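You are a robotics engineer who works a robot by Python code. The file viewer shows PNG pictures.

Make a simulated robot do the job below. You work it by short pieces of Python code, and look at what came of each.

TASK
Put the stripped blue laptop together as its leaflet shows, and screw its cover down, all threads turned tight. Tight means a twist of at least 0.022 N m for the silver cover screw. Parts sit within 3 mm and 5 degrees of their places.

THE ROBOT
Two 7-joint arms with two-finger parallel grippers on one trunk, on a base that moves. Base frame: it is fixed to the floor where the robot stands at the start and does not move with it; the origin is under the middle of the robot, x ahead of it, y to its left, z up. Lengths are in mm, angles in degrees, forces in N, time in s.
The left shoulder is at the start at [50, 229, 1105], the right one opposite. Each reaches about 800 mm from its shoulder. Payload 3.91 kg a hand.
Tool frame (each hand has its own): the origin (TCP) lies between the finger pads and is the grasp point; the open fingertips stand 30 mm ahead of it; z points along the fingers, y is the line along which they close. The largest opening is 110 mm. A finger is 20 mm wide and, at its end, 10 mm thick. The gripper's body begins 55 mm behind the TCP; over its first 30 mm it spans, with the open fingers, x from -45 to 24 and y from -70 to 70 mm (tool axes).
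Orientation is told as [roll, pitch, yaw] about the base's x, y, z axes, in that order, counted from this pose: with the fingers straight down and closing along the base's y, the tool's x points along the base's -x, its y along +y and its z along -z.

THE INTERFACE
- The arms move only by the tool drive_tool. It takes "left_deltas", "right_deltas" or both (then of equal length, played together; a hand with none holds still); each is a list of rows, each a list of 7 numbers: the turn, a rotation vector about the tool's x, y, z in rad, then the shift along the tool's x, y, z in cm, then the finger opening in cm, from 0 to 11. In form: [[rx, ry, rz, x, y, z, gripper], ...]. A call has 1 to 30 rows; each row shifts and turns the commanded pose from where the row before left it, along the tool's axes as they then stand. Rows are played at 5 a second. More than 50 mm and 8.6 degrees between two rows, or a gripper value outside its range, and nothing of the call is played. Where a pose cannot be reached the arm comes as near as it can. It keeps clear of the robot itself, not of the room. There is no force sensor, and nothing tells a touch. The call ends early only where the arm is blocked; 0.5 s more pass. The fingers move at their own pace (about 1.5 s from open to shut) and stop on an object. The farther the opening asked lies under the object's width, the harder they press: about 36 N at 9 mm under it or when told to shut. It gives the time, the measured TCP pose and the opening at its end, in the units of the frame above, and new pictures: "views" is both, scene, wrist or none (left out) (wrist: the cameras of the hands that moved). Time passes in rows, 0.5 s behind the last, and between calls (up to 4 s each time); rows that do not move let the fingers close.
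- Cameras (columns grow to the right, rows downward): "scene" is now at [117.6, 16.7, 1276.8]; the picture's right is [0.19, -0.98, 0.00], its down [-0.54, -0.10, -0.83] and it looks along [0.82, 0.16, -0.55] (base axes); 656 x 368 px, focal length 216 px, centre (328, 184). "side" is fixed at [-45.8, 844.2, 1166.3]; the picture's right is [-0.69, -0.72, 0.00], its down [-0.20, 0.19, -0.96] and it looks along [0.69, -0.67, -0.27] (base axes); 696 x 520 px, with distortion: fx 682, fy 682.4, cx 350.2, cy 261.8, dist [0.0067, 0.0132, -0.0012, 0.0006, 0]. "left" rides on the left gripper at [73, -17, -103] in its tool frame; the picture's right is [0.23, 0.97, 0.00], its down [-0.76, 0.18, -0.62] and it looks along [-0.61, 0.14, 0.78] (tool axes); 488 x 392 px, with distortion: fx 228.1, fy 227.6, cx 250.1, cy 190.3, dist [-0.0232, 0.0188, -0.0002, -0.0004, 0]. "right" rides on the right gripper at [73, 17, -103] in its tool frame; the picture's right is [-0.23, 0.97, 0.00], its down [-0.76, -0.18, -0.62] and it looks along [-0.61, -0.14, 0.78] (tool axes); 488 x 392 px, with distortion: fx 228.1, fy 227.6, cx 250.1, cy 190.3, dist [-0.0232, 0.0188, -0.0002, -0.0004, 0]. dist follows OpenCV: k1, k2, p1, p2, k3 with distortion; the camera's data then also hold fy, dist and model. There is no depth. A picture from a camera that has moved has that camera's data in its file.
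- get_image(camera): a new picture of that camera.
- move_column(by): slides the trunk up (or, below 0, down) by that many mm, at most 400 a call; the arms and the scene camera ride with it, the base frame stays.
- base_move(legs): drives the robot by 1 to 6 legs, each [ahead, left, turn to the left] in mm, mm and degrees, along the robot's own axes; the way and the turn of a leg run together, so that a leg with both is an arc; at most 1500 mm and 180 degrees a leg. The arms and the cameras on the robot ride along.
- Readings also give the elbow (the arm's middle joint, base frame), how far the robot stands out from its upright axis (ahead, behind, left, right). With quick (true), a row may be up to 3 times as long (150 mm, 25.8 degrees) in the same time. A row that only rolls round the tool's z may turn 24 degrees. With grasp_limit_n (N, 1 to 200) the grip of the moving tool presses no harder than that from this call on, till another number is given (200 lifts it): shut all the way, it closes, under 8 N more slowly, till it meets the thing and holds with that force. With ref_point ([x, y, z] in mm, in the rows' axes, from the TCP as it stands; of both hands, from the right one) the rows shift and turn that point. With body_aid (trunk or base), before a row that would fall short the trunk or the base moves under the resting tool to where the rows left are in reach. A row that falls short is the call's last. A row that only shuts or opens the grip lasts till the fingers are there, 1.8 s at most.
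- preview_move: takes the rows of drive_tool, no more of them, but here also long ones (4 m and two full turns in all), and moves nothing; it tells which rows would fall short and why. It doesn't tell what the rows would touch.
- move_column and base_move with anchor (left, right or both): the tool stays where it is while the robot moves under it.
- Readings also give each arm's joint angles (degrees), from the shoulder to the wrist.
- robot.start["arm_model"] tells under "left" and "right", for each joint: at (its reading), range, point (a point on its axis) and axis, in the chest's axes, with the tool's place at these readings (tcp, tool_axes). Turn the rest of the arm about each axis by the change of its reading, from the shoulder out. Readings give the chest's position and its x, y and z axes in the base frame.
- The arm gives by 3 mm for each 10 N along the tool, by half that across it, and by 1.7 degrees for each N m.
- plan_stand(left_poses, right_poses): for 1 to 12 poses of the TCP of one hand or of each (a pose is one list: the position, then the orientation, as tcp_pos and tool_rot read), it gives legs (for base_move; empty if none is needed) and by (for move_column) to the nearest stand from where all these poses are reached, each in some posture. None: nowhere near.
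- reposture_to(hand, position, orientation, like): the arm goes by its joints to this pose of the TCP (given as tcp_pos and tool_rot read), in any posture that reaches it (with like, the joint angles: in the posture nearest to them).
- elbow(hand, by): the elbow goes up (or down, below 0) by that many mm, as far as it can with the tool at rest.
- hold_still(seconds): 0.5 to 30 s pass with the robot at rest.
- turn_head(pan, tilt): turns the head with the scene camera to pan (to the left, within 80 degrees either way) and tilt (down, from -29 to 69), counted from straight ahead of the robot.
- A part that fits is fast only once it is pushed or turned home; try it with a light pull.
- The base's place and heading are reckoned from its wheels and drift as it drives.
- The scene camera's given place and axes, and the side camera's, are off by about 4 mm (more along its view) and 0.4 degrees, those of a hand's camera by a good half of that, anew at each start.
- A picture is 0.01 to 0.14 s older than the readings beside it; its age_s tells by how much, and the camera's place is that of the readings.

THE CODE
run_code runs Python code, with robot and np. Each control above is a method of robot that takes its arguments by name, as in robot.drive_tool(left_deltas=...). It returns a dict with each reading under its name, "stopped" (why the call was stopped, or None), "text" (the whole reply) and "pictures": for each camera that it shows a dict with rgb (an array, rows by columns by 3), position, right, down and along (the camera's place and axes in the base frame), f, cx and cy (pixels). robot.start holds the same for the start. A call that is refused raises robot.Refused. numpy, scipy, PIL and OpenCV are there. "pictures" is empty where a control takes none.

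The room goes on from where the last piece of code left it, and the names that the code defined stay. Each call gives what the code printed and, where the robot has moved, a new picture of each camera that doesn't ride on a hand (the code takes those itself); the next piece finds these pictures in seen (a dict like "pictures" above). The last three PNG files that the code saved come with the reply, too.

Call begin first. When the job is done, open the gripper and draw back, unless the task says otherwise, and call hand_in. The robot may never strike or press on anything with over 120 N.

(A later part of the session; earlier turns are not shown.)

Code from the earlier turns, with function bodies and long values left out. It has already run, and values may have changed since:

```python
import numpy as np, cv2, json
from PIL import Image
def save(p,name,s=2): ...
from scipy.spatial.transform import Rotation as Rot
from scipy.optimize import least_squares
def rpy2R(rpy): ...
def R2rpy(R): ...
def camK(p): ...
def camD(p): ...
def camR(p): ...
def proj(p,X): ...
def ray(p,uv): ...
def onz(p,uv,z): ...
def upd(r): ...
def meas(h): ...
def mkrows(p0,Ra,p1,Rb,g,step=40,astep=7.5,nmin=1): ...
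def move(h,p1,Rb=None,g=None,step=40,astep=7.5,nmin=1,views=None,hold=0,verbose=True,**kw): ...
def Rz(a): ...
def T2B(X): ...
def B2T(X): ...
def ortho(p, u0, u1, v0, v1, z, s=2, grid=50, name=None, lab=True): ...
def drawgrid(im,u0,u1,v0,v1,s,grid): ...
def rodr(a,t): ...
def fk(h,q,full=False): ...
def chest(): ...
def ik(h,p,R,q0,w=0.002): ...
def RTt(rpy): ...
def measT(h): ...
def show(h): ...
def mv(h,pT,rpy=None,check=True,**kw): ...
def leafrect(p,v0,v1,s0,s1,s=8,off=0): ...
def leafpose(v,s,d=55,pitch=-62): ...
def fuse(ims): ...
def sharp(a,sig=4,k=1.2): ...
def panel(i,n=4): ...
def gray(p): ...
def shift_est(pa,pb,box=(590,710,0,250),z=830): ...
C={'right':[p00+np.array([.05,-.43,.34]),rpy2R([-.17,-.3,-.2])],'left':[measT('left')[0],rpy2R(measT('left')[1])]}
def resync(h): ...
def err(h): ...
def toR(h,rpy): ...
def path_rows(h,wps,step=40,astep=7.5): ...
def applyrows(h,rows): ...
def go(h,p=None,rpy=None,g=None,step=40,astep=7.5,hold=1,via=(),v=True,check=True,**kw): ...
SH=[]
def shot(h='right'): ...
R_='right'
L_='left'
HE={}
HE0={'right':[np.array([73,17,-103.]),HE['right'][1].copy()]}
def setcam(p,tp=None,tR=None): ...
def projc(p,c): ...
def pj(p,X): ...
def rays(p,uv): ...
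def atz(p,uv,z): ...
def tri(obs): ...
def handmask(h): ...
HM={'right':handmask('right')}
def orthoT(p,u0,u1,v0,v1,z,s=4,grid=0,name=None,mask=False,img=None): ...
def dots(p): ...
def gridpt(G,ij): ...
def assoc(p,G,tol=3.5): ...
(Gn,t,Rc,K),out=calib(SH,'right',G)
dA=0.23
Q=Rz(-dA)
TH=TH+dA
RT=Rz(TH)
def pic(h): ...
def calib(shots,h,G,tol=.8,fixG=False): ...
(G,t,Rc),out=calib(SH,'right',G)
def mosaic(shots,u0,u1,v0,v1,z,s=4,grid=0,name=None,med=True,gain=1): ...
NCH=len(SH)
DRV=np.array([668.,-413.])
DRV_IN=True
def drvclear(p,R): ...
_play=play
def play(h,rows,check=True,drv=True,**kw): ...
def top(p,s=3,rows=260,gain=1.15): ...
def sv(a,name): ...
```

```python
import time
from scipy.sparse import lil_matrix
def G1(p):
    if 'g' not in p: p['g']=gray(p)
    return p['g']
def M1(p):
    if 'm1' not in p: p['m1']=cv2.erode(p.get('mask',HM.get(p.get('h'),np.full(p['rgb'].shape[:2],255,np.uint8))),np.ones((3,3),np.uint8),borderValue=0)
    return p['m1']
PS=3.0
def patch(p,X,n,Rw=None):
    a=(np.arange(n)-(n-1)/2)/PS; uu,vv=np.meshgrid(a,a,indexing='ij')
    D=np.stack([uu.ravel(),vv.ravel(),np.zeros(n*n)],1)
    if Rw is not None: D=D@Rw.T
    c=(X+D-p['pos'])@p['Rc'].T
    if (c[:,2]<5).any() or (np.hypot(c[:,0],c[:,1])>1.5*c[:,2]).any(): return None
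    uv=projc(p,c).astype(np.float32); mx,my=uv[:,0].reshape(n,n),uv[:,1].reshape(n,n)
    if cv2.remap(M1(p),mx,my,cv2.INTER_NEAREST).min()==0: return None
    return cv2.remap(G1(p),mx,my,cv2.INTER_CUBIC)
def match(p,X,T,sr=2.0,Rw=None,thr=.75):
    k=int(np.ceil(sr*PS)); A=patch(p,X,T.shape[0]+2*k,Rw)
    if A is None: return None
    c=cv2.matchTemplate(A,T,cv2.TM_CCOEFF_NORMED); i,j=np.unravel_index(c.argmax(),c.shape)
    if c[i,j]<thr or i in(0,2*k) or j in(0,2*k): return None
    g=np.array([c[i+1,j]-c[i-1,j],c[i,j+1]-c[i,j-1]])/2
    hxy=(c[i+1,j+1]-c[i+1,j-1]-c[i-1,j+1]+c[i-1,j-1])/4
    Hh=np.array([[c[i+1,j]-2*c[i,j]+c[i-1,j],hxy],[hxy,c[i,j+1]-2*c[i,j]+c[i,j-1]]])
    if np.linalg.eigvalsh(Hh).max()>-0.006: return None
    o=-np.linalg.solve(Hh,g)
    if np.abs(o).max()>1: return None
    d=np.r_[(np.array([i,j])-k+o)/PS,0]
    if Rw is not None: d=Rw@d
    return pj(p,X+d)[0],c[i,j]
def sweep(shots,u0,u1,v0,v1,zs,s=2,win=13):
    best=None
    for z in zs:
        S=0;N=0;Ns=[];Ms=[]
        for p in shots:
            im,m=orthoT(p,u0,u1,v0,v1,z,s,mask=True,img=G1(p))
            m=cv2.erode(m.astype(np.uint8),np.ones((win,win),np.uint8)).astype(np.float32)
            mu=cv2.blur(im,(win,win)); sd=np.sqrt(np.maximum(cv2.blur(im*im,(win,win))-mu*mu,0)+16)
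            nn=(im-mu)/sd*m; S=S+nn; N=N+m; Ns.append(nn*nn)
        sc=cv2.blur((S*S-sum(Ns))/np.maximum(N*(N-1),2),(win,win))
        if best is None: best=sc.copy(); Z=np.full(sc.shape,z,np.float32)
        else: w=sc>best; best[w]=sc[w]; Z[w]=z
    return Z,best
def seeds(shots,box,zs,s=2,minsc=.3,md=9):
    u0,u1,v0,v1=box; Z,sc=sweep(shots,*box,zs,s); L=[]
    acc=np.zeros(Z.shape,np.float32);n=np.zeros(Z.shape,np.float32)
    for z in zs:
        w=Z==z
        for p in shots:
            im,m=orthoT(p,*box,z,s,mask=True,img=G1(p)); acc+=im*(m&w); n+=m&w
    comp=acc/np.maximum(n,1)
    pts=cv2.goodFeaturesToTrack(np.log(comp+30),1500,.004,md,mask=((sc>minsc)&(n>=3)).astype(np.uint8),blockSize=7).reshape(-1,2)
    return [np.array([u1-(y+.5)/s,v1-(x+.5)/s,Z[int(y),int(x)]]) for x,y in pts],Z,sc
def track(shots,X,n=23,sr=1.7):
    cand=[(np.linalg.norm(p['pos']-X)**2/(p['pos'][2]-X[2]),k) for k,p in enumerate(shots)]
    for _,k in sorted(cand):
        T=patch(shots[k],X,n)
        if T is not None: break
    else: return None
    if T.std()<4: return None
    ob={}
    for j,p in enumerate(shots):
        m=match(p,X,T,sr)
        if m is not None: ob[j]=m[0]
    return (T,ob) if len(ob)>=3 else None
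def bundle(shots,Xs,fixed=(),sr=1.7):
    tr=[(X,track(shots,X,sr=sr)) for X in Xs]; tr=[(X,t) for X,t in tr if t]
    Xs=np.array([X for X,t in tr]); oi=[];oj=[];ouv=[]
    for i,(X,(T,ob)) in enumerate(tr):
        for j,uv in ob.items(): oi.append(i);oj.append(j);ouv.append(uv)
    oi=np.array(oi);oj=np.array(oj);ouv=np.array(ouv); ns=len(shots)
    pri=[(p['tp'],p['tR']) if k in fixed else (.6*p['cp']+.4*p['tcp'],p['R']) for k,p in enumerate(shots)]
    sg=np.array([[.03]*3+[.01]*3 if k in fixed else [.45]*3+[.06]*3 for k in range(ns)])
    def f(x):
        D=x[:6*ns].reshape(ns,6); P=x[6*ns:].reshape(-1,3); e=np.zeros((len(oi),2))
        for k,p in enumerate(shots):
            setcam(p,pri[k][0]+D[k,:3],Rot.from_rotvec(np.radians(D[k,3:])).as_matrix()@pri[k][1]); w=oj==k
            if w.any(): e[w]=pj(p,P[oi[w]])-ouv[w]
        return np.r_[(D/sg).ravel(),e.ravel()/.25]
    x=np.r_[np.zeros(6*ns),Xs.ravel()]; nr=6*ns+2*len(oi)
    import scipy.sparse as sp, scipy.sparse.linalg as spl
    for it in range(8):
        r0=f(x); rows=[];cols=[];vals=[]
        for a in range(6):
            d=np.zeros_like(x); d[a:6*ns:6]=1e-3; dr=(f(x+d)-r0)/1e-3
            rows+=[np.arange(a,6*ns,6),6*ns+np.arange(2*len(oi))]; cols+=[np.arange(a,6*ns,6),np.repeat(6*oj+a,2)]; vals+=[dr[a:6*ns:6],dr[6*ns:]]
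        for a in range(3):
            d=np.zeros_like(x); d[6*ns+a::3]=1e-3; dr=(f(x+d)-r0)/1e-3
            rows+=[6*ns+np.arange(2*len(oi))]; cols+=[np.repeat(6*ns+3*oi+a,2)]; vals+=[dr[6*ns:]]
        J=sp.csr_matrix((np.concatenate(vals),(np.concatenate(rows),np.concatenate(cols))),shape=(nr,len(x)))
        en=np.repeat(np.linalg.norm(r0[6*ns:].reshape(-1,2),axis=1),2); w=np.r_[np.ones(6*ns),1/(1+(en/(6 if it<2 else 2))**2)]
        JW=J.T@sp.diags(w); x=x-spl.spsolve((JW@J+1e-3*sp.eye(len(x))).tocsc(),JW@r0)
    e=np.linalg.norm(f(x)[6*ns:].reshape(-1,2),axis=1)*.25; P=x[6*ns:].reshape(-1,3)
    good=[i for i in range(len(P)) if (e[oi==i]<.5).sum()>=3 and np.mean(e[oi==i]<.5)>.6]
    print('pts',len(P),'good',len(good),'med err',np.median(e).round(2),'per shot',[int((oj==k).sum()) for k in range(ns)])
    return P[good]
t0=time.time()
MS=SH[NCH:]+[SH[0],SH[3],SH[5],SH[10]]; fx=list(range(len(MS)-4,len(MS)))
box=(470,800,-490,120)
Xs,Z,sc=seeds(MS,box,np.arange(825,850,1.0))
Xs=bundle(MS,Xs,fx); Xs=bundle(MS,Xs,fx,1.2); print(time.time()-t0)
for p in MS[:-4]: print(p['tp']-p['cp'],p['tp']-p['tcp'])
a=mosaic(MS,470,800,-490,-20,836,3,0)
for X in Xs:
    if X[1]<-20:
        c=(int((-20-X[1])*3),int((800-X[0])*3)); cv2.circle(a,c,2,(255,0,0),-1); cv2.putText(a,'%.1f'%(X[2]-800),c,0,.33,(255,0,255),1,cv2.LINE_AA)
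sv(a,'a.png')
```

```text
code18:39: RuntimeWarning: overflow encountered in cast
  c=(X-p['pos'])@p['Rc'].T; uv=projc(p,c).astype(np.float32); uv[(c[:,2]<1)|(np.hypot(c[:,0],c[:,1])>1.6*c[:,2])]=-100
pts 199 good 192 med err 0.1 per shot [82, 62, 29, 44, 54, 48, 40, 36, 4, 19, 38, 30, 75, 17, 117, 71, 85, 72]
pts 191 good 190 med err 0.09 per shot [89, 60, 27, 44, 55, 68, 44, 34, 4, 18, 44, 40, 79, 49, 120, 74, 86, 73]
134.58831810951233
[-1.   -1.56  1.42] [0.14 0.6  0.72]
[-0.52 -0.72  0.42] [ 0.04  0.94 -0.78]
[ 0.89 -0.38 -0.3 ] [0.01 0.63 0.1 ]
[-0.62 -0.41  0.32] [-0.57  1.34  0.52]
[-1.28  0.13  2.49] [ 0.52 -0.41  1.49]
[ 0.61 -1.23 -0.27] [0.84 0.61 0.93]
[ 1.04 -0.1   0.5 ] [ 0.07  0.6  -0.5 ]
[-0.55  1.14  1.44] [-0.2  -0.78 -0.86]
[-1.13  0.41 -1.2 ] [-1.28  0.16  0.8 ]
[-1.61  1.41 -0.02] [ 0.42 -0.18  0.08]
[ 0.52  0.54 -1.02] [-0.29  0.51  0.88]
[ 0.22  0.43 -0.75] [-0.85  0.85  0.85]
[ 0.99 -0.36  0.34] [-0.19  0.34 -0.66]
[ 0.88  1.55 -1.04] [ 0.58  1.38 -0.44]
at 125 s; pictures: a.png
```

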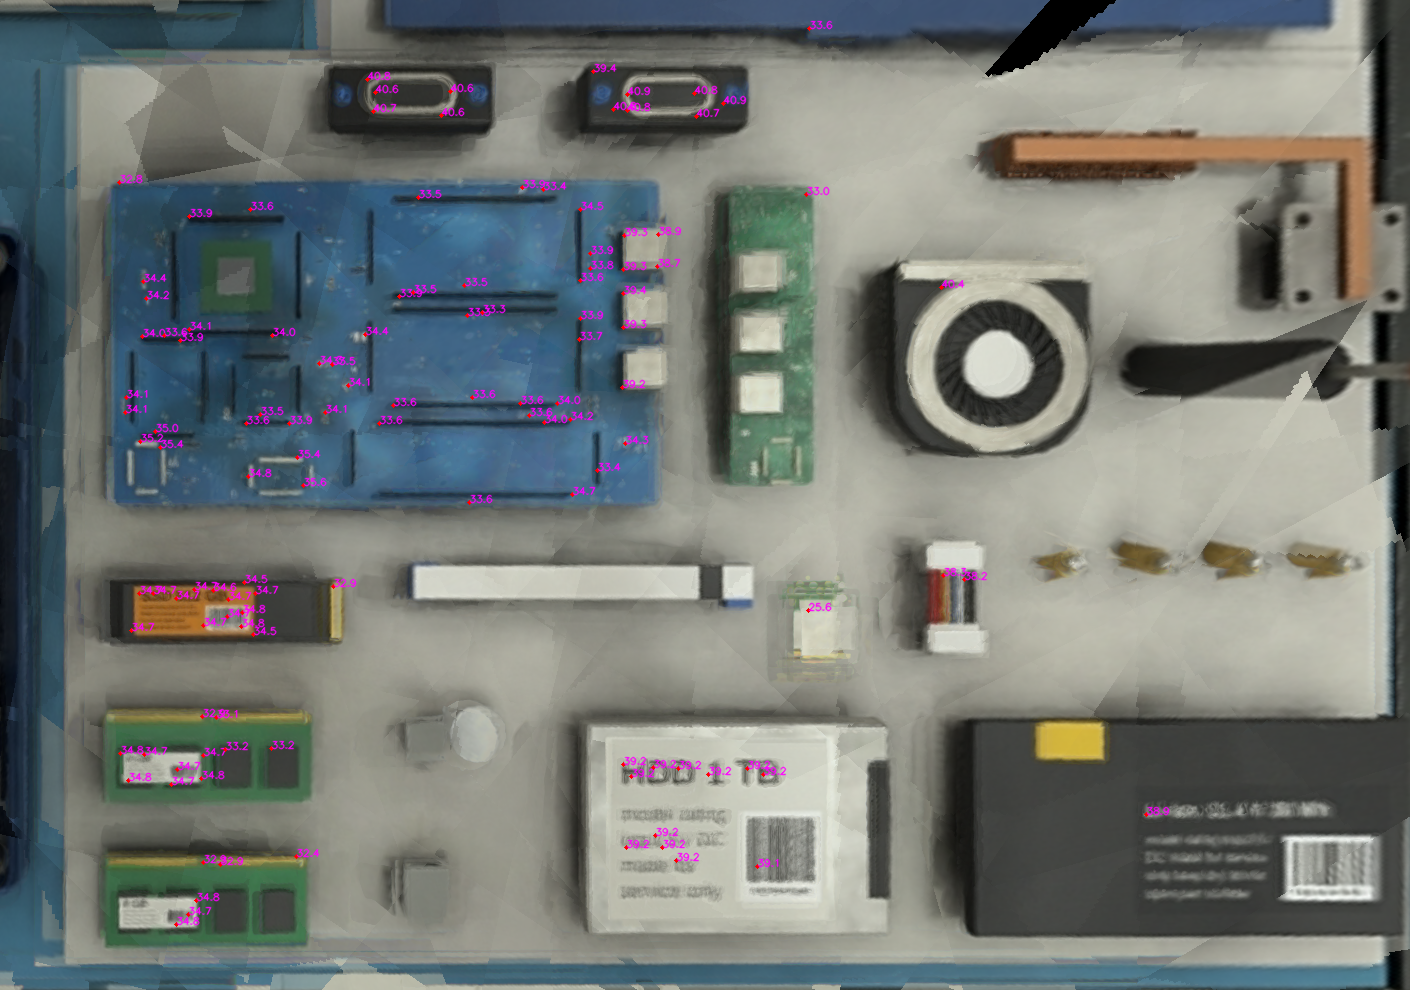

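```python
import warnings; warnings.filterwarnings('ignore')
LM0=Xs.copy()
def F3(p):
    if 'f3' not in p: p['f3']=p['rgb'].astype(np.float32)
    return p['f3']
def rectsegs(uc,vc,a,b,z,yaw=0,which='udlr',trim=.8):
    c,s=np.cos(np.radians(yaw)),np.sin(np.radians(yaw)); eu=np.array([c,s,0]);ev=np.array([-s,c,0]);O=np.array([uc,vc,z]); S=[]
    for w,n,hn,t,ht in(('u',eu,a,ev,b),('d',-eu,a,ev,b),('l',ev,b,eu,a),('r',-ev,b,eu,a)):
        if w in which: L=max(ht-trim,.15); S.append((O+n*hn-t*L,O+n*hn+t*L,n))
    return S
def circsegs(c,r,n=12,R=np.eye(3)):
    S=[]
    for a in np.arange(n)*2*np.pi/n:
        e=R@np.array([np.cos(a),np.sin(a),0]);t=R@np.array([-np.sin(a),np.cos(a),0]); L=r*.12
        S.append((np.array(c)+e*r-t*L,np.array(c)+e*r+t*L,e))
    return S
def edgeobs(p,segs,sr=1.5,occ=True,pol=0,sp=4.,thr=6,up=np.array([0,0,1.])):
    out=[]; d=np.arange(-sr-.4,sr+.41,.1)
    for k,sg in enumerate(segs):
        A,B,n=sg[:3]; o=sg[3] if len(sg)>3 else {}
        L=np.linalg.norm(B-A); t=(B-A)/L; m=max(1,int(round(L/sp))); cs=A+np.outer((np.arange(m)+.5)/m,B-A); al=np.linspace(-.4,.4,5)*L/m
        X=cs[:,None,None,:]+al[None,:,None,None]*t+d[None,None,:,None]*n
        c=(X.reshape(-1,3)-p['pos'])@p['Rc'].T
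        uv=projc(p,c).astype(np.float32); uv[(c[:,2]<5)|(np.hypot(c[:,0],c[:,1])>1.5*c[:,2])]=-99
        mx,my=uv[:,0].reshape(m*5,-1),uv[:,1].reshape(m*5,-1)
        ok=cv2.remap(M1(p),mx,my,cv2.INTER_NEAREST).reshape(m,-1).min(1)>0
        if not ok.any(): continue
        pr=cv2.remap(F3(p),mx,my,cv2.INTER_CUBIC).reshape(m,5,len(d),3).mean(1)
        from scipy.ndimage import gaussian_filter1d
        gr=gaussian_filter1d(pr,2.0,axis=1,order=1,mode='nearest')*10
        pl=o.get('pol',pol); g=np.linalg.norm(gr,axis=2)/1.73 if pl==0 else pl*gr.mean(2)
        for i in np.where(ok)[0]:
            w=p['pos']-cs[i]; w/=np.linalg.norm(w)
            if o.get('occ',occ) and w@n>0.04: continue
            gi=g[i]*np.exp(-.5*(d/(1.3*sr))**2); j=gi[3:-3].argmax()+3
            lo=max(j-3,1); j=lo+g[i][lo:min(j+4,len(d)-1)].argmax()
            if g[i,j]<thr or g[i,j]<g[i,j-1] or g[i,j]<g[i,j+1]: continue
            wn=np.clip(g[i]-.6*g[i,j],0,None); a=j;b=j
            while a>0 and wn[a-1]>0:a-=1
            while b<len(d)-1 and wn[b+1]>0:b+=1
            dd=(wn[a:b+1]*d[a:b+1]).sum()/wn[a:b+1].sum()
            r=cs[i]+dd*n-p['pos']; out.append((k,p['pos'],r/np.linalg.norm(r),cs[i]+dd*n))
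    return out
def edgeres(segs,ob):
    k=np.array([o[0] for o in ob]);Cc=np.array([o[1] for o in ob]);D=np.array([o[2] for o in ob])
    A=np.array([s[0] for s in segs])[k];T=np.array([s[1]-s[0] for s in segs])[k]
    N=np.cross(D,T);N/=np.linalg.norm(N,axis=1)[:,None]
    return ((A-Cc)*N).sum(1)
def fit(shots,model,x0,sig,srs=(1.6,1.0,.7),v=True,**kw):
    x0=np.array(x0,float); x=x0.copy(); sig=np.array(sig,float)
    for sr in srs:
        sg=model(x); ob=[o for p in shots for o in edgeobs(p,sg,sr,**kw)]
        if len(ob)<3: print('no edges'); return x
        s=least_squares(lambda y:np.r_[edgeres(model(y),ob)/.2,(y-x0)/sig],x,loss='soft_l1',x_scale=sig); x=s.x
    r=edgeres(model(x),ob); sd=np.sqrt(np.diag(np.linalg.inv(s.jac.T@s.jac+np.diag(1/sig**2)*1e-3)))
    fit.sd=sd; fit.ob=ob; fit.res=r
    if v: print(v if isinstance(v,str) else '',np.round(x,2),'sd',np.round(sd,2),'n',len(ob),'med',np.median(np.abs(r)).round(2))
    return x
CH=SH[:NCH]
rm=lambda x:rectsegs(*x)
RIB={}
for nm,x0 in dict(mb_u=(704.7,86.7,.6,32,836),mb_d=(595.6,86.7,.6,32,836),mb_l=(179,650,.6,19,836),mb_r=(-5.5,650,.6,19,836),
   fan_u=(698.6,217.2,.6,25,832),fan_d=(633,217.2,.6,25,832),fan_l=(250,666,.6,25,832),fan_r=(184.3,666,.6,25,832),
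   io_u=(702.6,271,.6,7,836),io_d=(601.7,271,.6,7,836),io_l=(285.5,652,.6,25,836),io_r=(256.5,652,.6,25,836),
   hd_u=(585.2,208.4,.6,39,832),hd_d=(513.8,208.4,.6,39,832),hd_l=(259,549.5,.6,28,832),hd_r=(157.4,549.5,.6,28,832),
   ba_u=(586.2,81,.6,57,832),ba_d=(512.7,81,.6,57,832),ba_l=(154.3,549.5,.6,28,832),ba_r=(8.7,549.5,.6,28,832),
   sl_u=(583.5,274,.6,8,832),sl_d=(527.6,274,.6,8,832),sl_l=(285,555.5,.6,21,832),sl_r=(263,555.5,.6,21,832),
   sr_u=(583,-6.6,.6,8,832),sr_d=(527.6,-6.6,.6,8,832),sr_l=(5,555.5,.6,21,832),sr_r=(-17.7,555.5,.6,21,832)).items():
    if nm[-1] in'ud': x=(x0[0],x0[1],x0[2],x0[3],x0[4],0); sg=[2,2,.3,2,3,.01]
    else: x=(x0[1],x0[0],x0[3],x0[2],x0[4],0); sg=[2,2,2,.3,3,.01]
    RIB[nm]=fit(CH,rm,x,sg,v=nm,pol=1,thr=15)
for nm,x in dict(pad=(650.2,86.7,29.5,29.7,833,0),p1=(695.5,169.5,4.5,4.5,833,0),p2=(695.5,4,4.5,4.5,833,0),p3=(604.7,169.7,4.5,4.5,833,0),p4=(604.7,3.7,4.5,4.5,833,0),q1=(691,271.3,4.5,9,833,0),q2=(613,271,4.5,9,833,0)).items():
    RIB[nm]=fit(CH,rm,x,[2,2,2,2,3,1],v=nm,pol=1,thr=15)
```

```text
mb_u [705.28  85.69   0.68  31.89 834.65   0.  ] sd [0.03 0.08 0.03 0.08 0.07 0.01] n 274 med 0.05
mb_d [595.01  85.68   0.82  32.07 834.06   0.  ] sd [0.01 0.05 0.02 0.05 0.06 0.01] n 459 med 0.08
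mb_l [650.15 178.8   18.84   0.8  834.06  -0.  ] sd [0.05 0.02 0.05 0.02 0.11 0.01] n 224 med 0.08
mb_r [650.14  -7.49  18.74   0.63 834.37   0.  ] sd [0.06 0.31 0.07 0.3  0.08 0.01] n 130 med 0.05
fan_u [699.26 217.37   0.61  25.46 832.41   0.  ] sd [0.3  0.08 0.3  0.09 0.11 0.01] n 116 med 0.06
fan_d [632.97 217.43   0.72  25.59 831.89   0.  ] sd [0.02 0.06 0.03 0.06 0.13 0.01] n 254 med 0.06
fan_l [666.09 250.56  25.44   0.63 832.62  -0.  ] sd [0.06 0.04 0.07 0.04 0.09 0.01] n 142 med 0.05
fan_r [666.13 184.37  25.71   0.71 831.34  -0.  ] sd [0.06 0.02 0.06 0.02 0.08 0.01] n 279 med 0.06
io_u [703.23 271.72   0.61   6.28 834.49  -0.  ] sd [0.45 1.55 0.3  1.55 0.6  0.01] n 11 med 0.07
io_d [601.07 272.32   0.77   6.87 834.19  -0.  ] sd [0.04 0.11 0.04 0.11 0.14 0.01] n 62 med 0.07
io_l [651.94 286.61  24.94   0.03 833.35  -0.  ] sd [1.42 0.07 1.42 0.06 0.15 0.01] n 73 med 0.06
io_r [652.09 257.23  25.17   0.69 833.35   0.  ] sd [0.07 0.04 0.08 0.04 0.08 0.01] n 165 med 0.05
hd_u [584.45 208.57   0.75  40.11 831.27   0.01] sd [0.02 0.06 0.02 0.06 0.05 0.01] n 462 med 0.07
hd_d [512.1  208.42   0.63  39.85 831.94  -0.  ] sd [0.3  0.06 0.3  0.07 0.06 0.01] n 249 med 0.1
hd_l [548.38 259.52  27.85   0.75 832.15   0.  ] sd [0.11 0.03 0.12 0.04 0.11 0.01] n 131 med 0.06
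hd_r [547.91 157.71  28.39   0.55 831.48   0.  ] sd [0.1  0.02 0.1  0.03 0.1  0.01] n 190 med 0.1
ba_u [585.42  80.5    0.79  57.84 830.86  -0.05] sd [0.01 0.06 0.01 0.06 0.04 0.02] n 790 med 0.07
ba_d [511.08  80.59   0.63  57.59 831.53   0.  ] sd [0.3  0.06 0.3  0.06 0.06 0.01] n 326 med 0.11
ba_l [547.42 155.04  29.52   2.48 829.8    0.  ] sd [0.11 0.04 0.12 0.05 0.11 0.01] n 186 med 0.17
ba_r [548.22   7.42  28.83   0.62 831.28   0.01] sd [0.07 0.3  0.07 0.3  0.07 0.01] n 219 med 0.13
sl_u [582.48 275.47   0.76   8.08 831.44  -0.  ] sd [0.05 0.11 0.06 0.12 0.13 0.01] n 65 med 0.07
sl_d [526.23 275.3    0.75   7.81 832.19  -0.  ] sd [0.07 0.11 0.07 0.11 0.13 0.01] n 44 med 0.05
sl_l [554.45 286.26  22.05   0.59 830.32  -0.  ] sd [1.7  0.07 1.7  0.07 0.14 0.01] n 92 med 0.1
sl_r [554.25 264.23  21.8    0.69 831.21   0.  ] sd [0.12 0.04 0.12 0.04 0.1  0.01] n 114 med 0.05
sr_u [582.44  -7.61   0.82   9.01 831.08  -0.  ] sd [0.03 1.68 0.04 1.68 0.12 0.01] n 98 med 0.08
sr_d [526.27  -7.31   0.73   8.71 832.    -0.  ] sd [0.05 1.55 0.05 1.55 0.11 0.01] n 72 med 0.1
sr_l [554.26   2.74  21.73   0.63 831.09   0.  ] sd [0.08 0.31 0.08 0.3  0.07 0.01] n 187 med 0.06
sr_r [554.43 -19.06  21.6    0.63 831.21  -0.  ] sd [0.13 0.34 0.13 0.3  0.21 0.01] n 30 med 0.11
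pad [650.17  85.65  29.91  29.92 831.11  -0.01] sd [0.01 0.02 0.01 0.02 0.04 0.03] n 797 med 0.05
p1 [696.06 169.53   4.51   4.51 831.08   0.19] sd [0.07 0.04 0.07 0.04 0.14 0.66] n 63 med 0.04
p2 [696.05   2.85   4.44   5.66 831.04   1.13] sd [0.09 1.75 0.08 1.75 0.16 0.92] n 50 med 0.06
p3 [604.24 169.52   4.43   4.46 831.18  -0.02] sd [0.03 0.03 0.04 0.04 0.12 0.55] n 109 med 0.04
p4 [604.2    2.72   4.43   5.48 831.06  -0.01] sd [0.03 1.66 0.04 1.66 0.12 0.6 ] n 76 med 0.06
q1 [691.51 272.34   5.01   8.98 831.15  -0.01] sd [1.48 0.09 1.48 0.09 0.19 0.55] n 30 med 0.05
q2 [612.24 272.32   4.44   8.9  831.19   0.02] sd [0.03 0.08 0.04 0.08 0.11 0.32] n 90 med 0.05
at 125 s; pictures: none, as the robot has not moved
```

```python
MS=SH[NCH:]
PT={}
sg=[3,3,2,2,.3,2]
PT['mb']=fit(MS,rm,(685.5,-148.5,53.5,91.5,833.5,0),sg,v='mb')
PT['io']=fit(MS,rm,(688,-277.5,49.5,14,833.5,0),sg,v='io')
PT['hd']=fit(MS,rm,(524,-265.5,35,50,839.1,0),sg,v='hd')
PT['sp1']=fit(MS,rm,(767,-157.5,10,27,840,0),[3,3,2,2,1,2],v='sp1')
PT['sp2']=fit(MS,rm,(767,-242,10,27,840,0),[3,3,2,2,1,2],v='sp2')
PT['r1']=fit(MS,rm,(548,-89.5,15,34,833,0),sg,v='r1')
PT['r2']=fit(MS,rm,(500,-89,15,34,833,0),sg,v='r2')
PT['ssd']=fit(MS,rm,(596,-95.5,11,39,833,0),sg,v='ssd')
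fanm=lambda x:circsegs(x[:3],x[3],20)+circsegs([x[0],x[1],x[4]],x[5],16)+circsegs(x[:3],x[6],20)
PT['fan']=fit(MS,fanm,(678.5,-351.5,840.4,29,840.4,11.3,20.7),[3,3,2,2,2,2,2],v='fan',occ=False,srs=(2,1,.7))
a=mosaic(MS,625,745,-250,-50,834.3,7,10,gain=1.3); sv(a,'a.png')
b=np.hstack([mosaic(MS,630,745,-300,-255,834,8,10,gain=1.3),mosaic(MS,630,745,-395,-305,840.4,8,10,gain=1.3)]); sv(b,'b.png')
```

```text
mb [ 686.4  -148.76   54.02   92.02  833.44    0.03] sd [0.02 0.01 0.02 0.02 0.05 0.01] n 690 med 0.09
io [ 688.5  -278.53   50.06   14.44  833.08    0.02] sd [0.04 1.75 0.05 1.75 0.08 0.04] n 217 med 0.09
hd [ 524.49 -264.94   34.33   49.64  839.32    0.16] sd [0.02 0.03 0.02 0.04 0.07 0.04] n 350 med 0.1
sp1 [ 766.47 -156.75    9.77   26.83  839.39    0.07] sd [1.69 0.04 1.69 0.06 0.16 0.11] n 86 med 0.03
sp2 [ 766.46 -240.99    9.76   26.57  839.51   -0.11] sd [1.69 1.75 1.69 1.74 0.14 0.12] n 89 med 0.05
r1 [546.8  -89.27  14.94  35.11 833.01  -0.11] sd [0.03 0.05 0.04 0.05 0.09 0.07] n 143 med 0.09
r2 [498.84 -88.58  15.5   34.26 833.24  -0.04] sd [1.77 0.05 1.77 0.05 0.13 0.1 ] n 99 med 0.07
ssd [596.35 -94.48  10.98  39.77 832.86   0.06] sd [0.02 0.04 0.03 0.04 0.1  0.05] n 177 med 0.05
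fan [ 678.4  -348.69  840.55   28.89  840.51   11.03   20.79] sd [0.02 0.03 0.04 0.02 0.05 0.03 0.02] n 454 med 0.07
at 125 s; pictures: a.png, b.png
```

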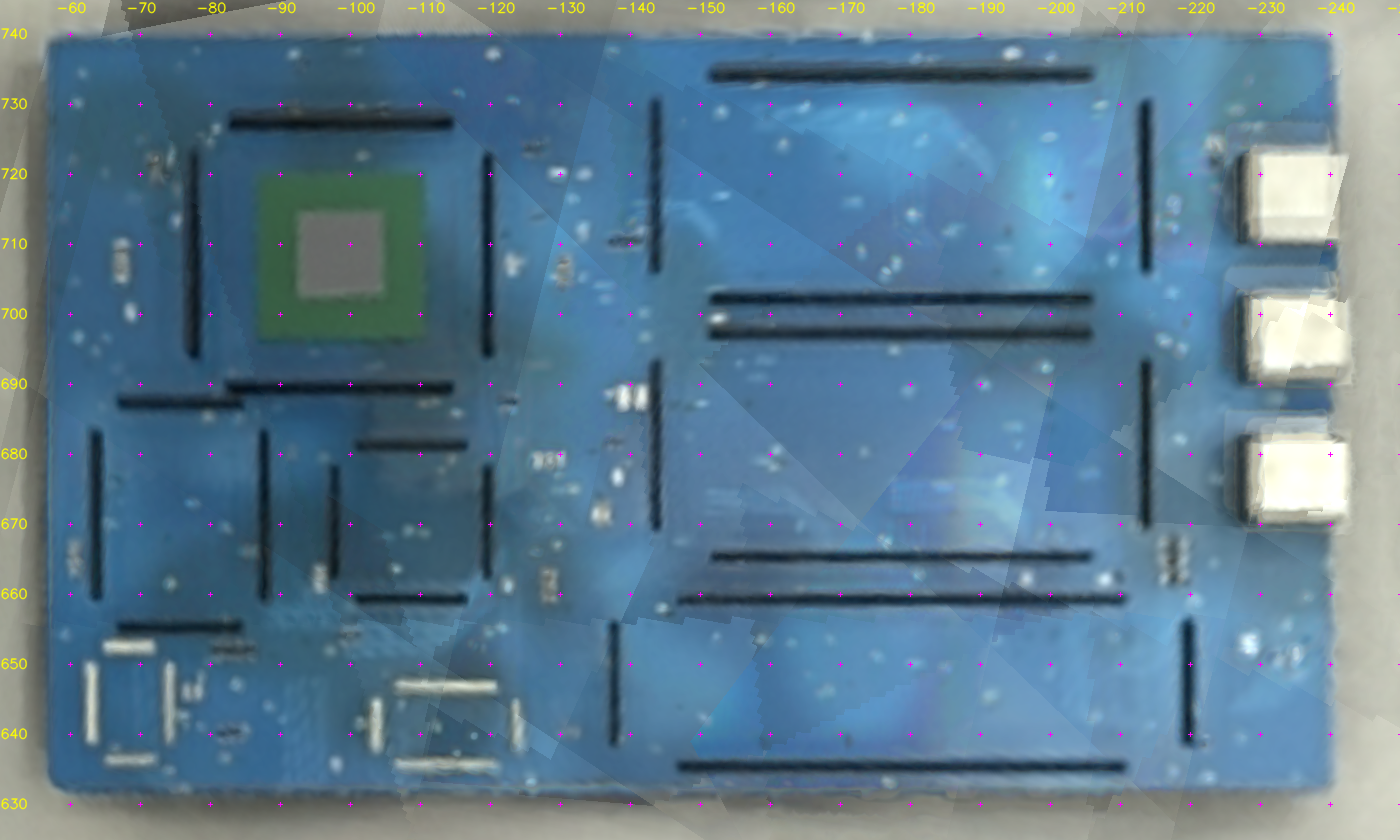

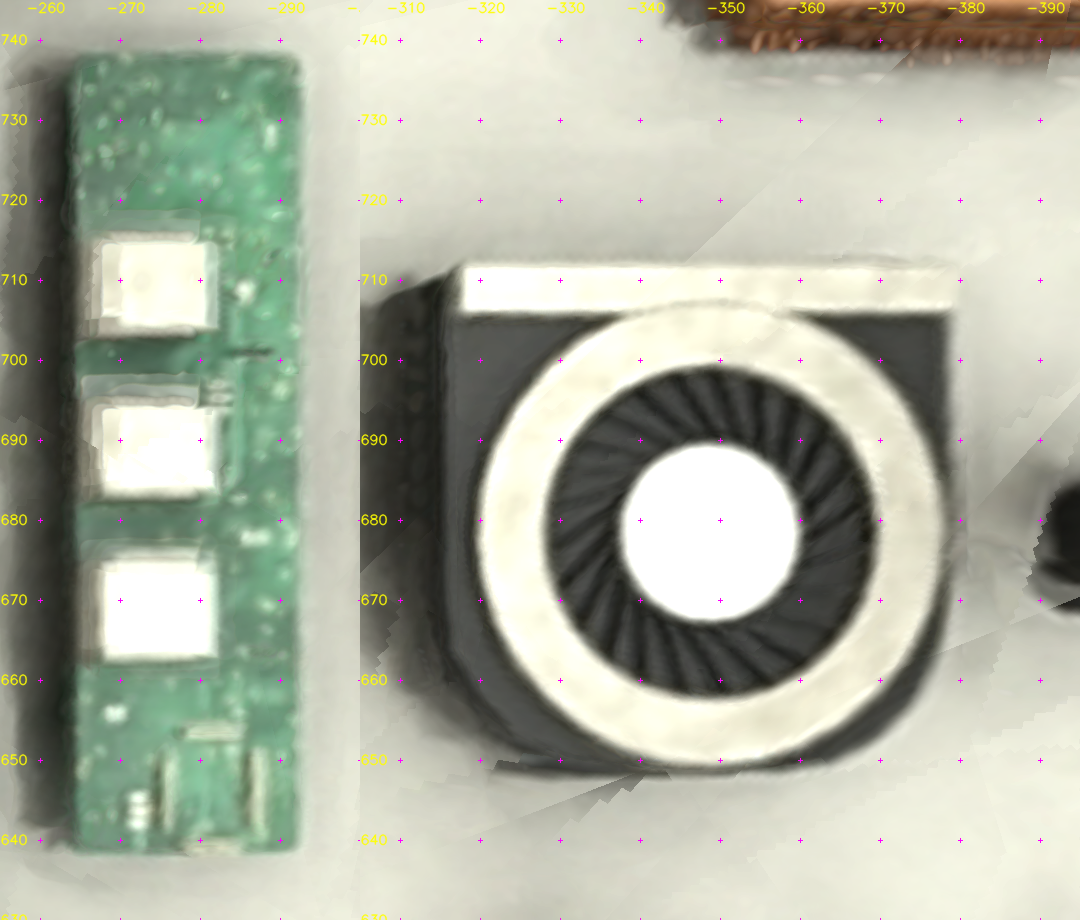

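```python
go(R_,[620,-200,1020],[0,0,-90])
resync(L_); print(C[L_])
NL=len(SH)
for pp,rp in [([600,300,1030],[0,0,0]),([650,180,930],[0,10,0]),([660,90,930],[15,10,0]),([650,150,920],[0,-20,0]),([650,150,900],[0,0,30]),([640,150,930],[0,10,90]),([640,120,920],[20,0,90]),([600,150,930],[0,0,150]),([640,180,940],[-20,10,60]),([640,100,930],[0,0,-45]),([640,120,930],[0,-20,-90]),([640,180,900],[0,0,-90])]:
    try: go(L_,pp,rp,hold=2); shot(L_)
    except RuntimeError as e: print(pp,rp,str(e)[:150])
save(SH[NL+1],'a.png',2)
```

```text
r cmd [ 620. -200. 1020.] [  0.   0. -90.] err [-0.5  0.3  0. ] [-0.2   0.1  -0.23] open 109.9 J [ 110   73 -104  116  -83   92  -48] t 126.3
[array([ 613.78,  424.63, 1159.8 ]), array([[-1.,  0.,  0.],
       [ 0.,  1.,  0.],
       [-0.,  0., -1.]])]
l cmd [ 600.  300. 1030.] [-0.  0. -0.] err [-1.2 -1.9 -0.3] [ 0.2  -0.1  -0.23] open 110.1 J [-46 141  51 123 115 -67  67] t 127.9
[650, 180, 930] [0, 10, 0] left hand would fall short: row 3, 4, 5 (row 3: joint 1, 2 at its end (1 is at the shoulder); short by 30.0 mm and 2.0 degrees; another posture of the
[660, 90, 930] [15, 10, 0] left hand would fall short: row 2, 3, 4, 5, 6, 7 (row 2: joint 1, 2 at its end (1 is at the shoulder); short by 14.0 mm and 1.0 degrees; another postu
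[650, 150, 920] [0, -20, 0] left hand would fall short: row 3, 4, 5 (row 3: joint 1, 2 at its end (1 is at the shoulder); short by 38.0 mm and 4.0 degrees; another posture of the
[650, 150, 900] [0, 0, 30] left hand would fall short: row 3, 4, 5, 6 (row 3: joint 1, 2 at its end (1 is at the shoulder); short by 29.0 mm and 4.0 degrees; another posture of 
[640, 150, 930] [0, 10, 90] left hand would fall short: row 6, 7, 8, 9, 10, 11, 12, 13 (row 6: joint 1, 2 at its end (1 is at the shoulder); short by 5.0 mm and 2.0 degrees; anot
[640, 120, 920] [20, 0, 90] left hand would fall short: row 4, 5, 6, 7, 8, 9, 10, 11, 12, 13 (row 4: joint 1, 2 at its end (1 is at the shoulder); short by 12.0 mm and 4.0 degree
[600, 150, 930] [0, 0, 150] left hand would fall short: row 9, 10, 11, 12, 13, 14, 15, 16, 17, 18, 19, 20 (row 9: joint 1, 2 at its end (1 is at the shoulder); short by 8.0 mm an
[640, 180, 940] [-20, 10, 60] left hand would fall short: row 8, 9 (row 8: joint 1, 2 at its end (1 is at the shoulder); short by 14.0 mm and 5.0 degrees; another posture of the ar
[640, 100, 930] [0, 0, -45] left hand would fall short: row 3, 4, 5, 6, 7 (row 3: joint 1, 2 at its end (1 is at the shoulder); short by 29.0 mm and 6.0 degrees; another posture 
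[640, 120, 930] [0, -20, -90] left hand would fall short: row 7, 8, 9, 10, 11, 12, 13 (row 7: joint 1, 2 at its end (1 is at the shoulder); short by 12.0 mm and 5.0 degrees; anothe
[640, 180, 900] [0, 0, -90] left hand would fall short: row 6, 7, 8, 9, 10, 11, 12, 13 (row 6: joint 1, 2 at its end (1 is at the shoulder); short by 8.0 mm and 3.0 degrees; anot
Traceback (most recent call last):
  File "code27", line 8, in <module>
    save(SH[NL+1],'a.png',2)
         ~~^^^^^^
IndexError: list index out of range
at 128 s; pictures: scene, side
```

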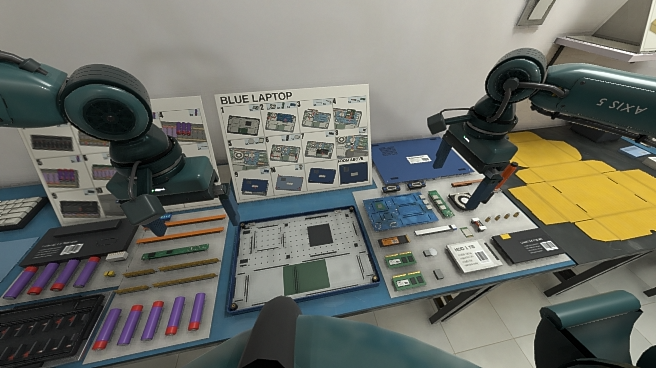

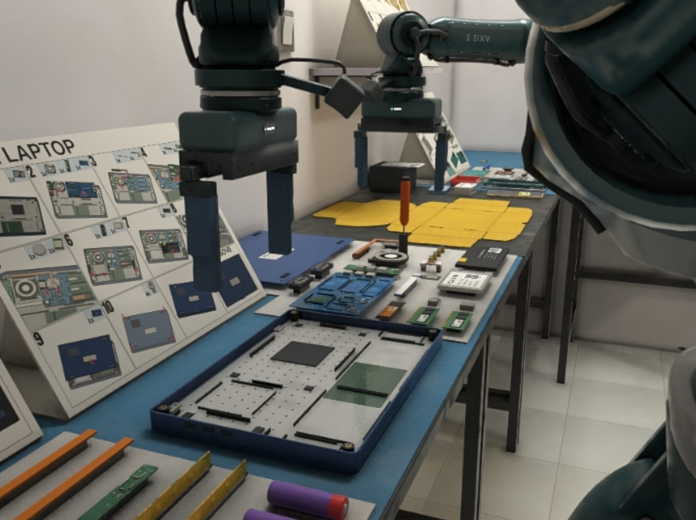

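```python
go(L_,[580,420,1130],[0,0,0])
def ikT(h,pT,rpy,q0):
    c,Cc=chest(); return ik(h,Cc.T@(T2B(pT)-c),Cc.T@RT@toR(h,rpy),q0)
for seed in ([112,40,100,110,68,-90,105],[112,40,100,110,-68,90,-105]):
    q,e=ikT(L_,[580,420,1130],[0,0,0],seed); print(q,e)
q,e=ikT(L_,[580,420,1130],[0,0,0],[112,40,100,110,68,-90,105])
def repost(h,pT,rpy,q):
    r=upd(robot.reposture_to(hand=h,position=T2B(pT).tolist(),orientation=R2rpy(RT@toR(h,rpy)).tolist(),like=list(map(float,q))))
    print(r['stopped']); C[h]=[np.array(pT,float),toR(h,rpy)]; show(h); print(err(h)); return r
if e<1: repost(L_,[580,420,1130],[0,0,0],q)
```

```text
l cmd [ 580.  420. 1130.] [-0.  0. -0.] err [ 0.4 -0.4 -0.7] [ 0.1  -0.2  -0.33] open 110.1 J [-28 118  48 120 120 -92  48] t 129.2
[162.4  -20.   144.   116.99  33.74  67.9  132.02] 31.115037732612283
[ 162.41  -20.    144.    116.97 -146.27  -67.91  -47.95] 31.058258654379436
at 129 s; pictures: scene, side
```

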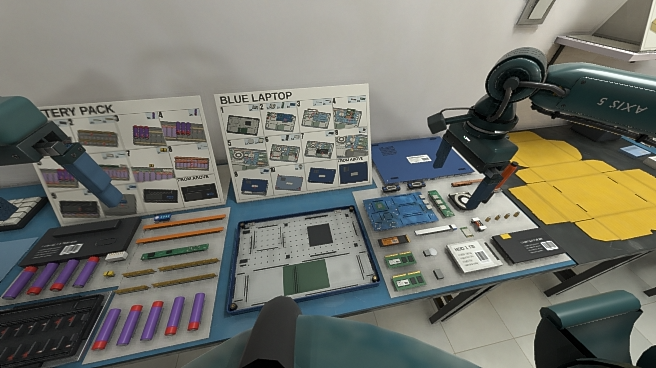

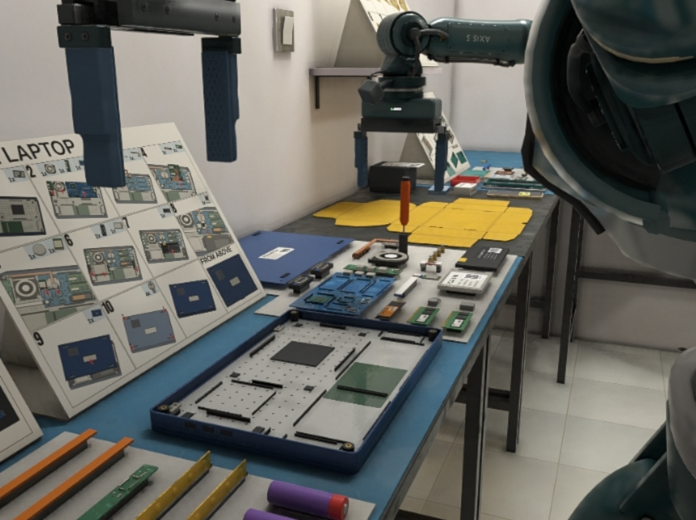

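```python
for s5 in(-68,112):
  for s6 in (90,-90):
    for s7 in(-100,80):
      q,e=ikT(L_,[580,420,1130],[0,0,0],[115,60,-90,115,s5,s6,s7]); q2,e2=ikT(L_,[650,150,930],[0,0,0],q); print(q.round(),round(e,1),q2.round(),round(e2,1))
```

```text
[ 118.   68.  -91.  120.  -67.  106. -124.] 0.0 [  92.   18. -100.   99.  -90.   80.  -99.] 0.0
[ 150.   54. -144.   94.  -44.   93.  169.] 154.2 [ 123.    0. -138.   99.  128.  -46.   68.] 0.0
[ 162.  -20.  144.  117. -146.  -68.  -48.] 31.1 [  84.  -20.  144.    5. -134. -107.   18.] 153.0
[ 129.   34. -144.   66. -161. -112.   22.] 302.8 [ 122.    1. -136.   99.  -54.   47. -111.] 0.0
[ 124.   68.  -97.  120.  -67.  104. -125.] 0.0 [  95.   17. -104.   99.  -87.   77.  -99.] 0.0
[162. -20. 144. 117.  34.  68. 132.] 31.1 [ 90. -20. 144.  23.  53. 100. 169.] 179.1
[ 130.   67. -104.  120.  115. -102.   54.] 0.0 [  99.   16. -109.   99.   97.  -73.   81.] 0.0
[ 118.   68.  -91.  120.  113. -106.   56.] 0.0 [  92.   18. -100.   99.   90.  -80.   81.] 0.0
at 129 s; pictures: none, as the robot has not moved
```

```python
repost(L_,[580,420,1130],[0,0,0],[118,68,-91,120,113,-106,56])
go(L_,[600,300,1030],[0,0,0])
NL=len(SH)
for pp,rp in [([650,180,930],[0,10,0]),([660,90,930],[15,10,0]),([650,150,920],[0,-20,0]),([650,150,900],[0,0,30]),([640,150,930],[0,10,90]),([640,120,920],[20,0,90]),([600,150,930],[0,0,150]),([640,180,940],[-20,10,60]),([640,100,930],[0,0,-45]),([640,120,930],[0,-20,-60]),([640,180,900],[0,0,-60])]:
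    try: go(L_,pp,rp,hold=2); shot(L_)
    except RuntimeError as e: print(pp,rp,str(e)[:150])
save(SH[NL+1],'a.png',2)
```

```text
None
left T [ 579.1  420.3 1130.1] rpy [ 0.   0.  -0.1] open 110.1 J [ 115   68  -86  119  112 -108   56] t 134.3
(array([-0.88,  0.35,  0.1 ]), array([ 0.  ,  0.  , -0.13]))
l cmd [ 600.  300. 1030.] [0. 0. 0.] err [-0.4  0.4  0.7] [ 0.    0.   -0.13] open 110.1 J [104  48 -94 122 102 -91  74] t 135.7
l cmd [650. 180. 930.] [ 0. 10.  0.] err [-1.4  2.2  0.1] [-0.    0.   -0.13] open 110.1 J [ 92  22 -99  95 100 -84  72] t 137.2
l cmd [660.  90. 930.] [15. 10. -0.] err [-0.2  0.6  1.3] [-0.2   0.2   0.21] open 110.1 J [  91   -5 -102   69  101  -96   72] t 138.4
l cmd [650. 150. 920.] [  0. -20.  -0.] err [ 1.5  0.7 -0.8] [-0.19  0.2   0.1 ] open 110.1 J [  97   17 -109  111   70  -74  100] t 140.0
l cmd [650. 150. 900.] [ 0.  0. 30.] err [-0.  -0.6 -0.3] [0.17 0.1  0.17] open 110.1 J [  91   16 -103   97   89  -77  111] t 141.6
l cmd [640. 150. 930.] [ 0. 10. 90.] err [ 1.2  0.4 -0.3] [ 0.1  -0.   -0.03] open 110.1 J [ 90  24 -99 104  90 -72 170] t 144.0
l cmd [640. 120. 920.] [20.  0. 90.] err [1.3 0.4 0.9] [-0.1   0.1  -0.13] open 110.1 J [ 86   9 -98  79 107 -88 159] t 145.2
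[600, 150, 930] [0, 0, 150] left hand would fall short: row 6, 7, 8, 9 (row 6: joint 3, 7 at its end (1 is at the shoulder); short by 4.0 mm and 5.0 degrees; another posture of t
l cmd [640. 180. 940.] [-20.  10.  60.] err [ 0.5  0.9 -1. ] [-0.09  0.05 -0.03] open 110.1 J [  90   36 -100  119   74  -62  149] t 147.3
l cmd [640. 100. 930.] [ -0.   0. -45.] err [ 0.6 -0.1 -0.2] [ 0.14  0.14 -0.03] open 110.1 J [  94    8 -103   93   94  -77   39] t 150.9
l cmd [640. 120. 930.] [  0. -20. -60.] err [0.6 0.7 0.5] [ 0.13 -0.03 -0.1 ] open 110.1 J [  92   23 -103  110   77  -60   31] t 152.2
l cmd [640. 180. 900.] [ -0.   0. -60.] err [-0.5  0.9 -0.9] [ 0.04  0.14 -0.23] open 110.1 J [  92   22 -107  103   89  -74   21] t 153.3
at 153 s; pictures: scene, side, a.png
```

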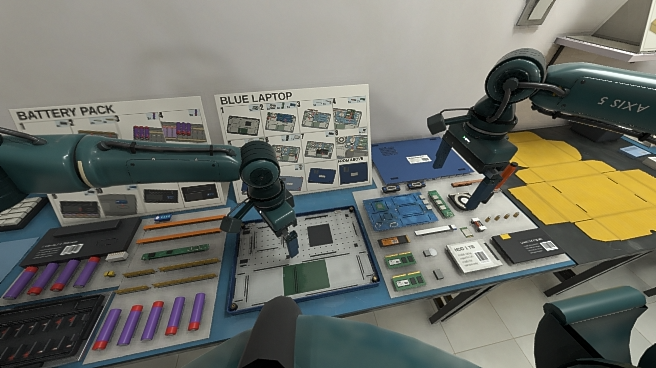

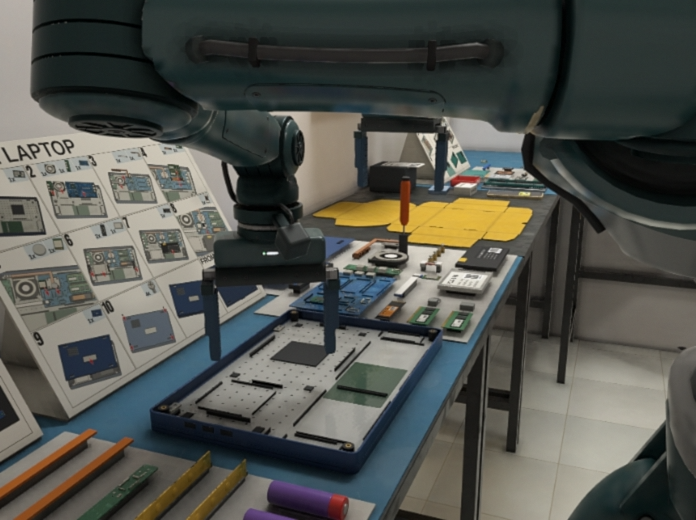

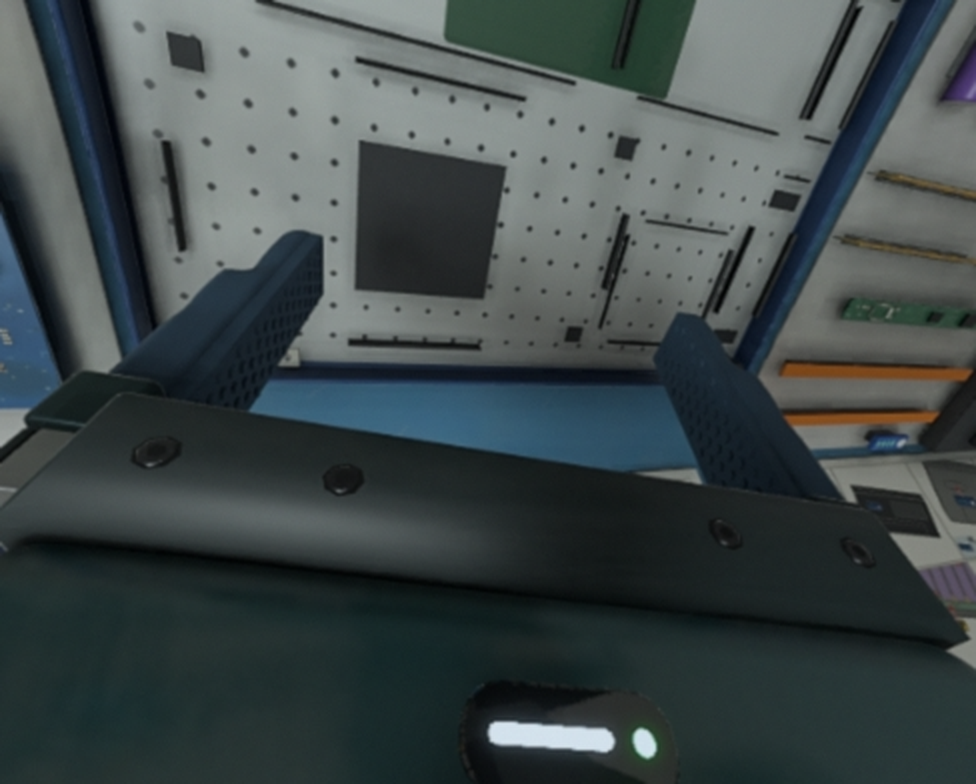

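```python
m=np.full((392,488),255,np.uint8)
cv2.fillPoly(m,[np.array([(0,392),(0,225),(10,205),(28,186),(55,178),(108,131),(126,131),(141,113),(163,114),(164,151),(130,201),(345,238),(324,179),(337,154),(353,157),(368,180),(380,185),(424,248),(442,254),(488,315),(488,392)],np.int32)],0); HM['left']=m
LS_=SH[NL:]
HE0[L_]=[np.array([73,-17,-103.]),Rot.from_matrix([camR(p)@RT@p['R'] for p in LS_]).mean().as_matrix()]; HE[L_]=list(HE0[L_])
for p in LS_: setcam(p); p['dots']=dots(p)
for tol in (4.5,.8):
    (_,t,Rc),out=calib(LS_,L_,G,tol,True); HE[L_]=[t,Rc]
    for p,(tp,tR,e) in zip(LS_,out): setcam(p,tp,tR)
print([np.sqrt((o[2]**2).mean()).round(2).item() for o in out], np.mean([p['tp']-p['cp'] for p in LS_],0))
go(L_,[620,260,960],[0,-50,-90],via=[([620,260,960],None)])
go(R_,[620,60,960],[0,0,-90],g=40,via=[([620,-100,1000],None)])
p=setcam(shot(L_)); sv(top(p),'a.png')
```

```text
x [600.46, 146.567, 829.453, 0.0, 14.677, 14.238, -3.266, 0.973, 3.619, 0.174, 0.271, -0.017] 
sd [0.01 0.01 0.01 0.01 0.01 0.01 0.2  0.21 0.2  0.03 0.03 0.02]
x [600.46, 146.567, 829.453, -0.0, 14.679, 14.236, -3.274, 0.961, 3.629, 0.174, 0.267, -0.021] 
sd [0.01 0.01 0.01 0.01 0.01 0.01 0.2  0.21 0.2  0.03 0.03 0.02]
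[0.07, 0.08, nan, 0.08, 0.07, 0.08, 0.07, 0.08, 0.08, 0.08] [ 0.37  0.79 -0.03]
l cmd [620. 260. 960.] [  0. -50. -90.] err [0.7 1.2 0.4] [-0.1   0.06 -0.31] open 110.1 J [ 77  64 -92 117 119 -44 -56] t 155.9
r cmd [620.  60. 960.] [  0.   0. -90.] err [-1.9 -0.3 -1.2] [-0.4   0.1  -0.03] open 40.0 J [ 102   28 -106  112  -84   77   -9] t 158.1
at 158 s; pictures: scene, side, a.png
```

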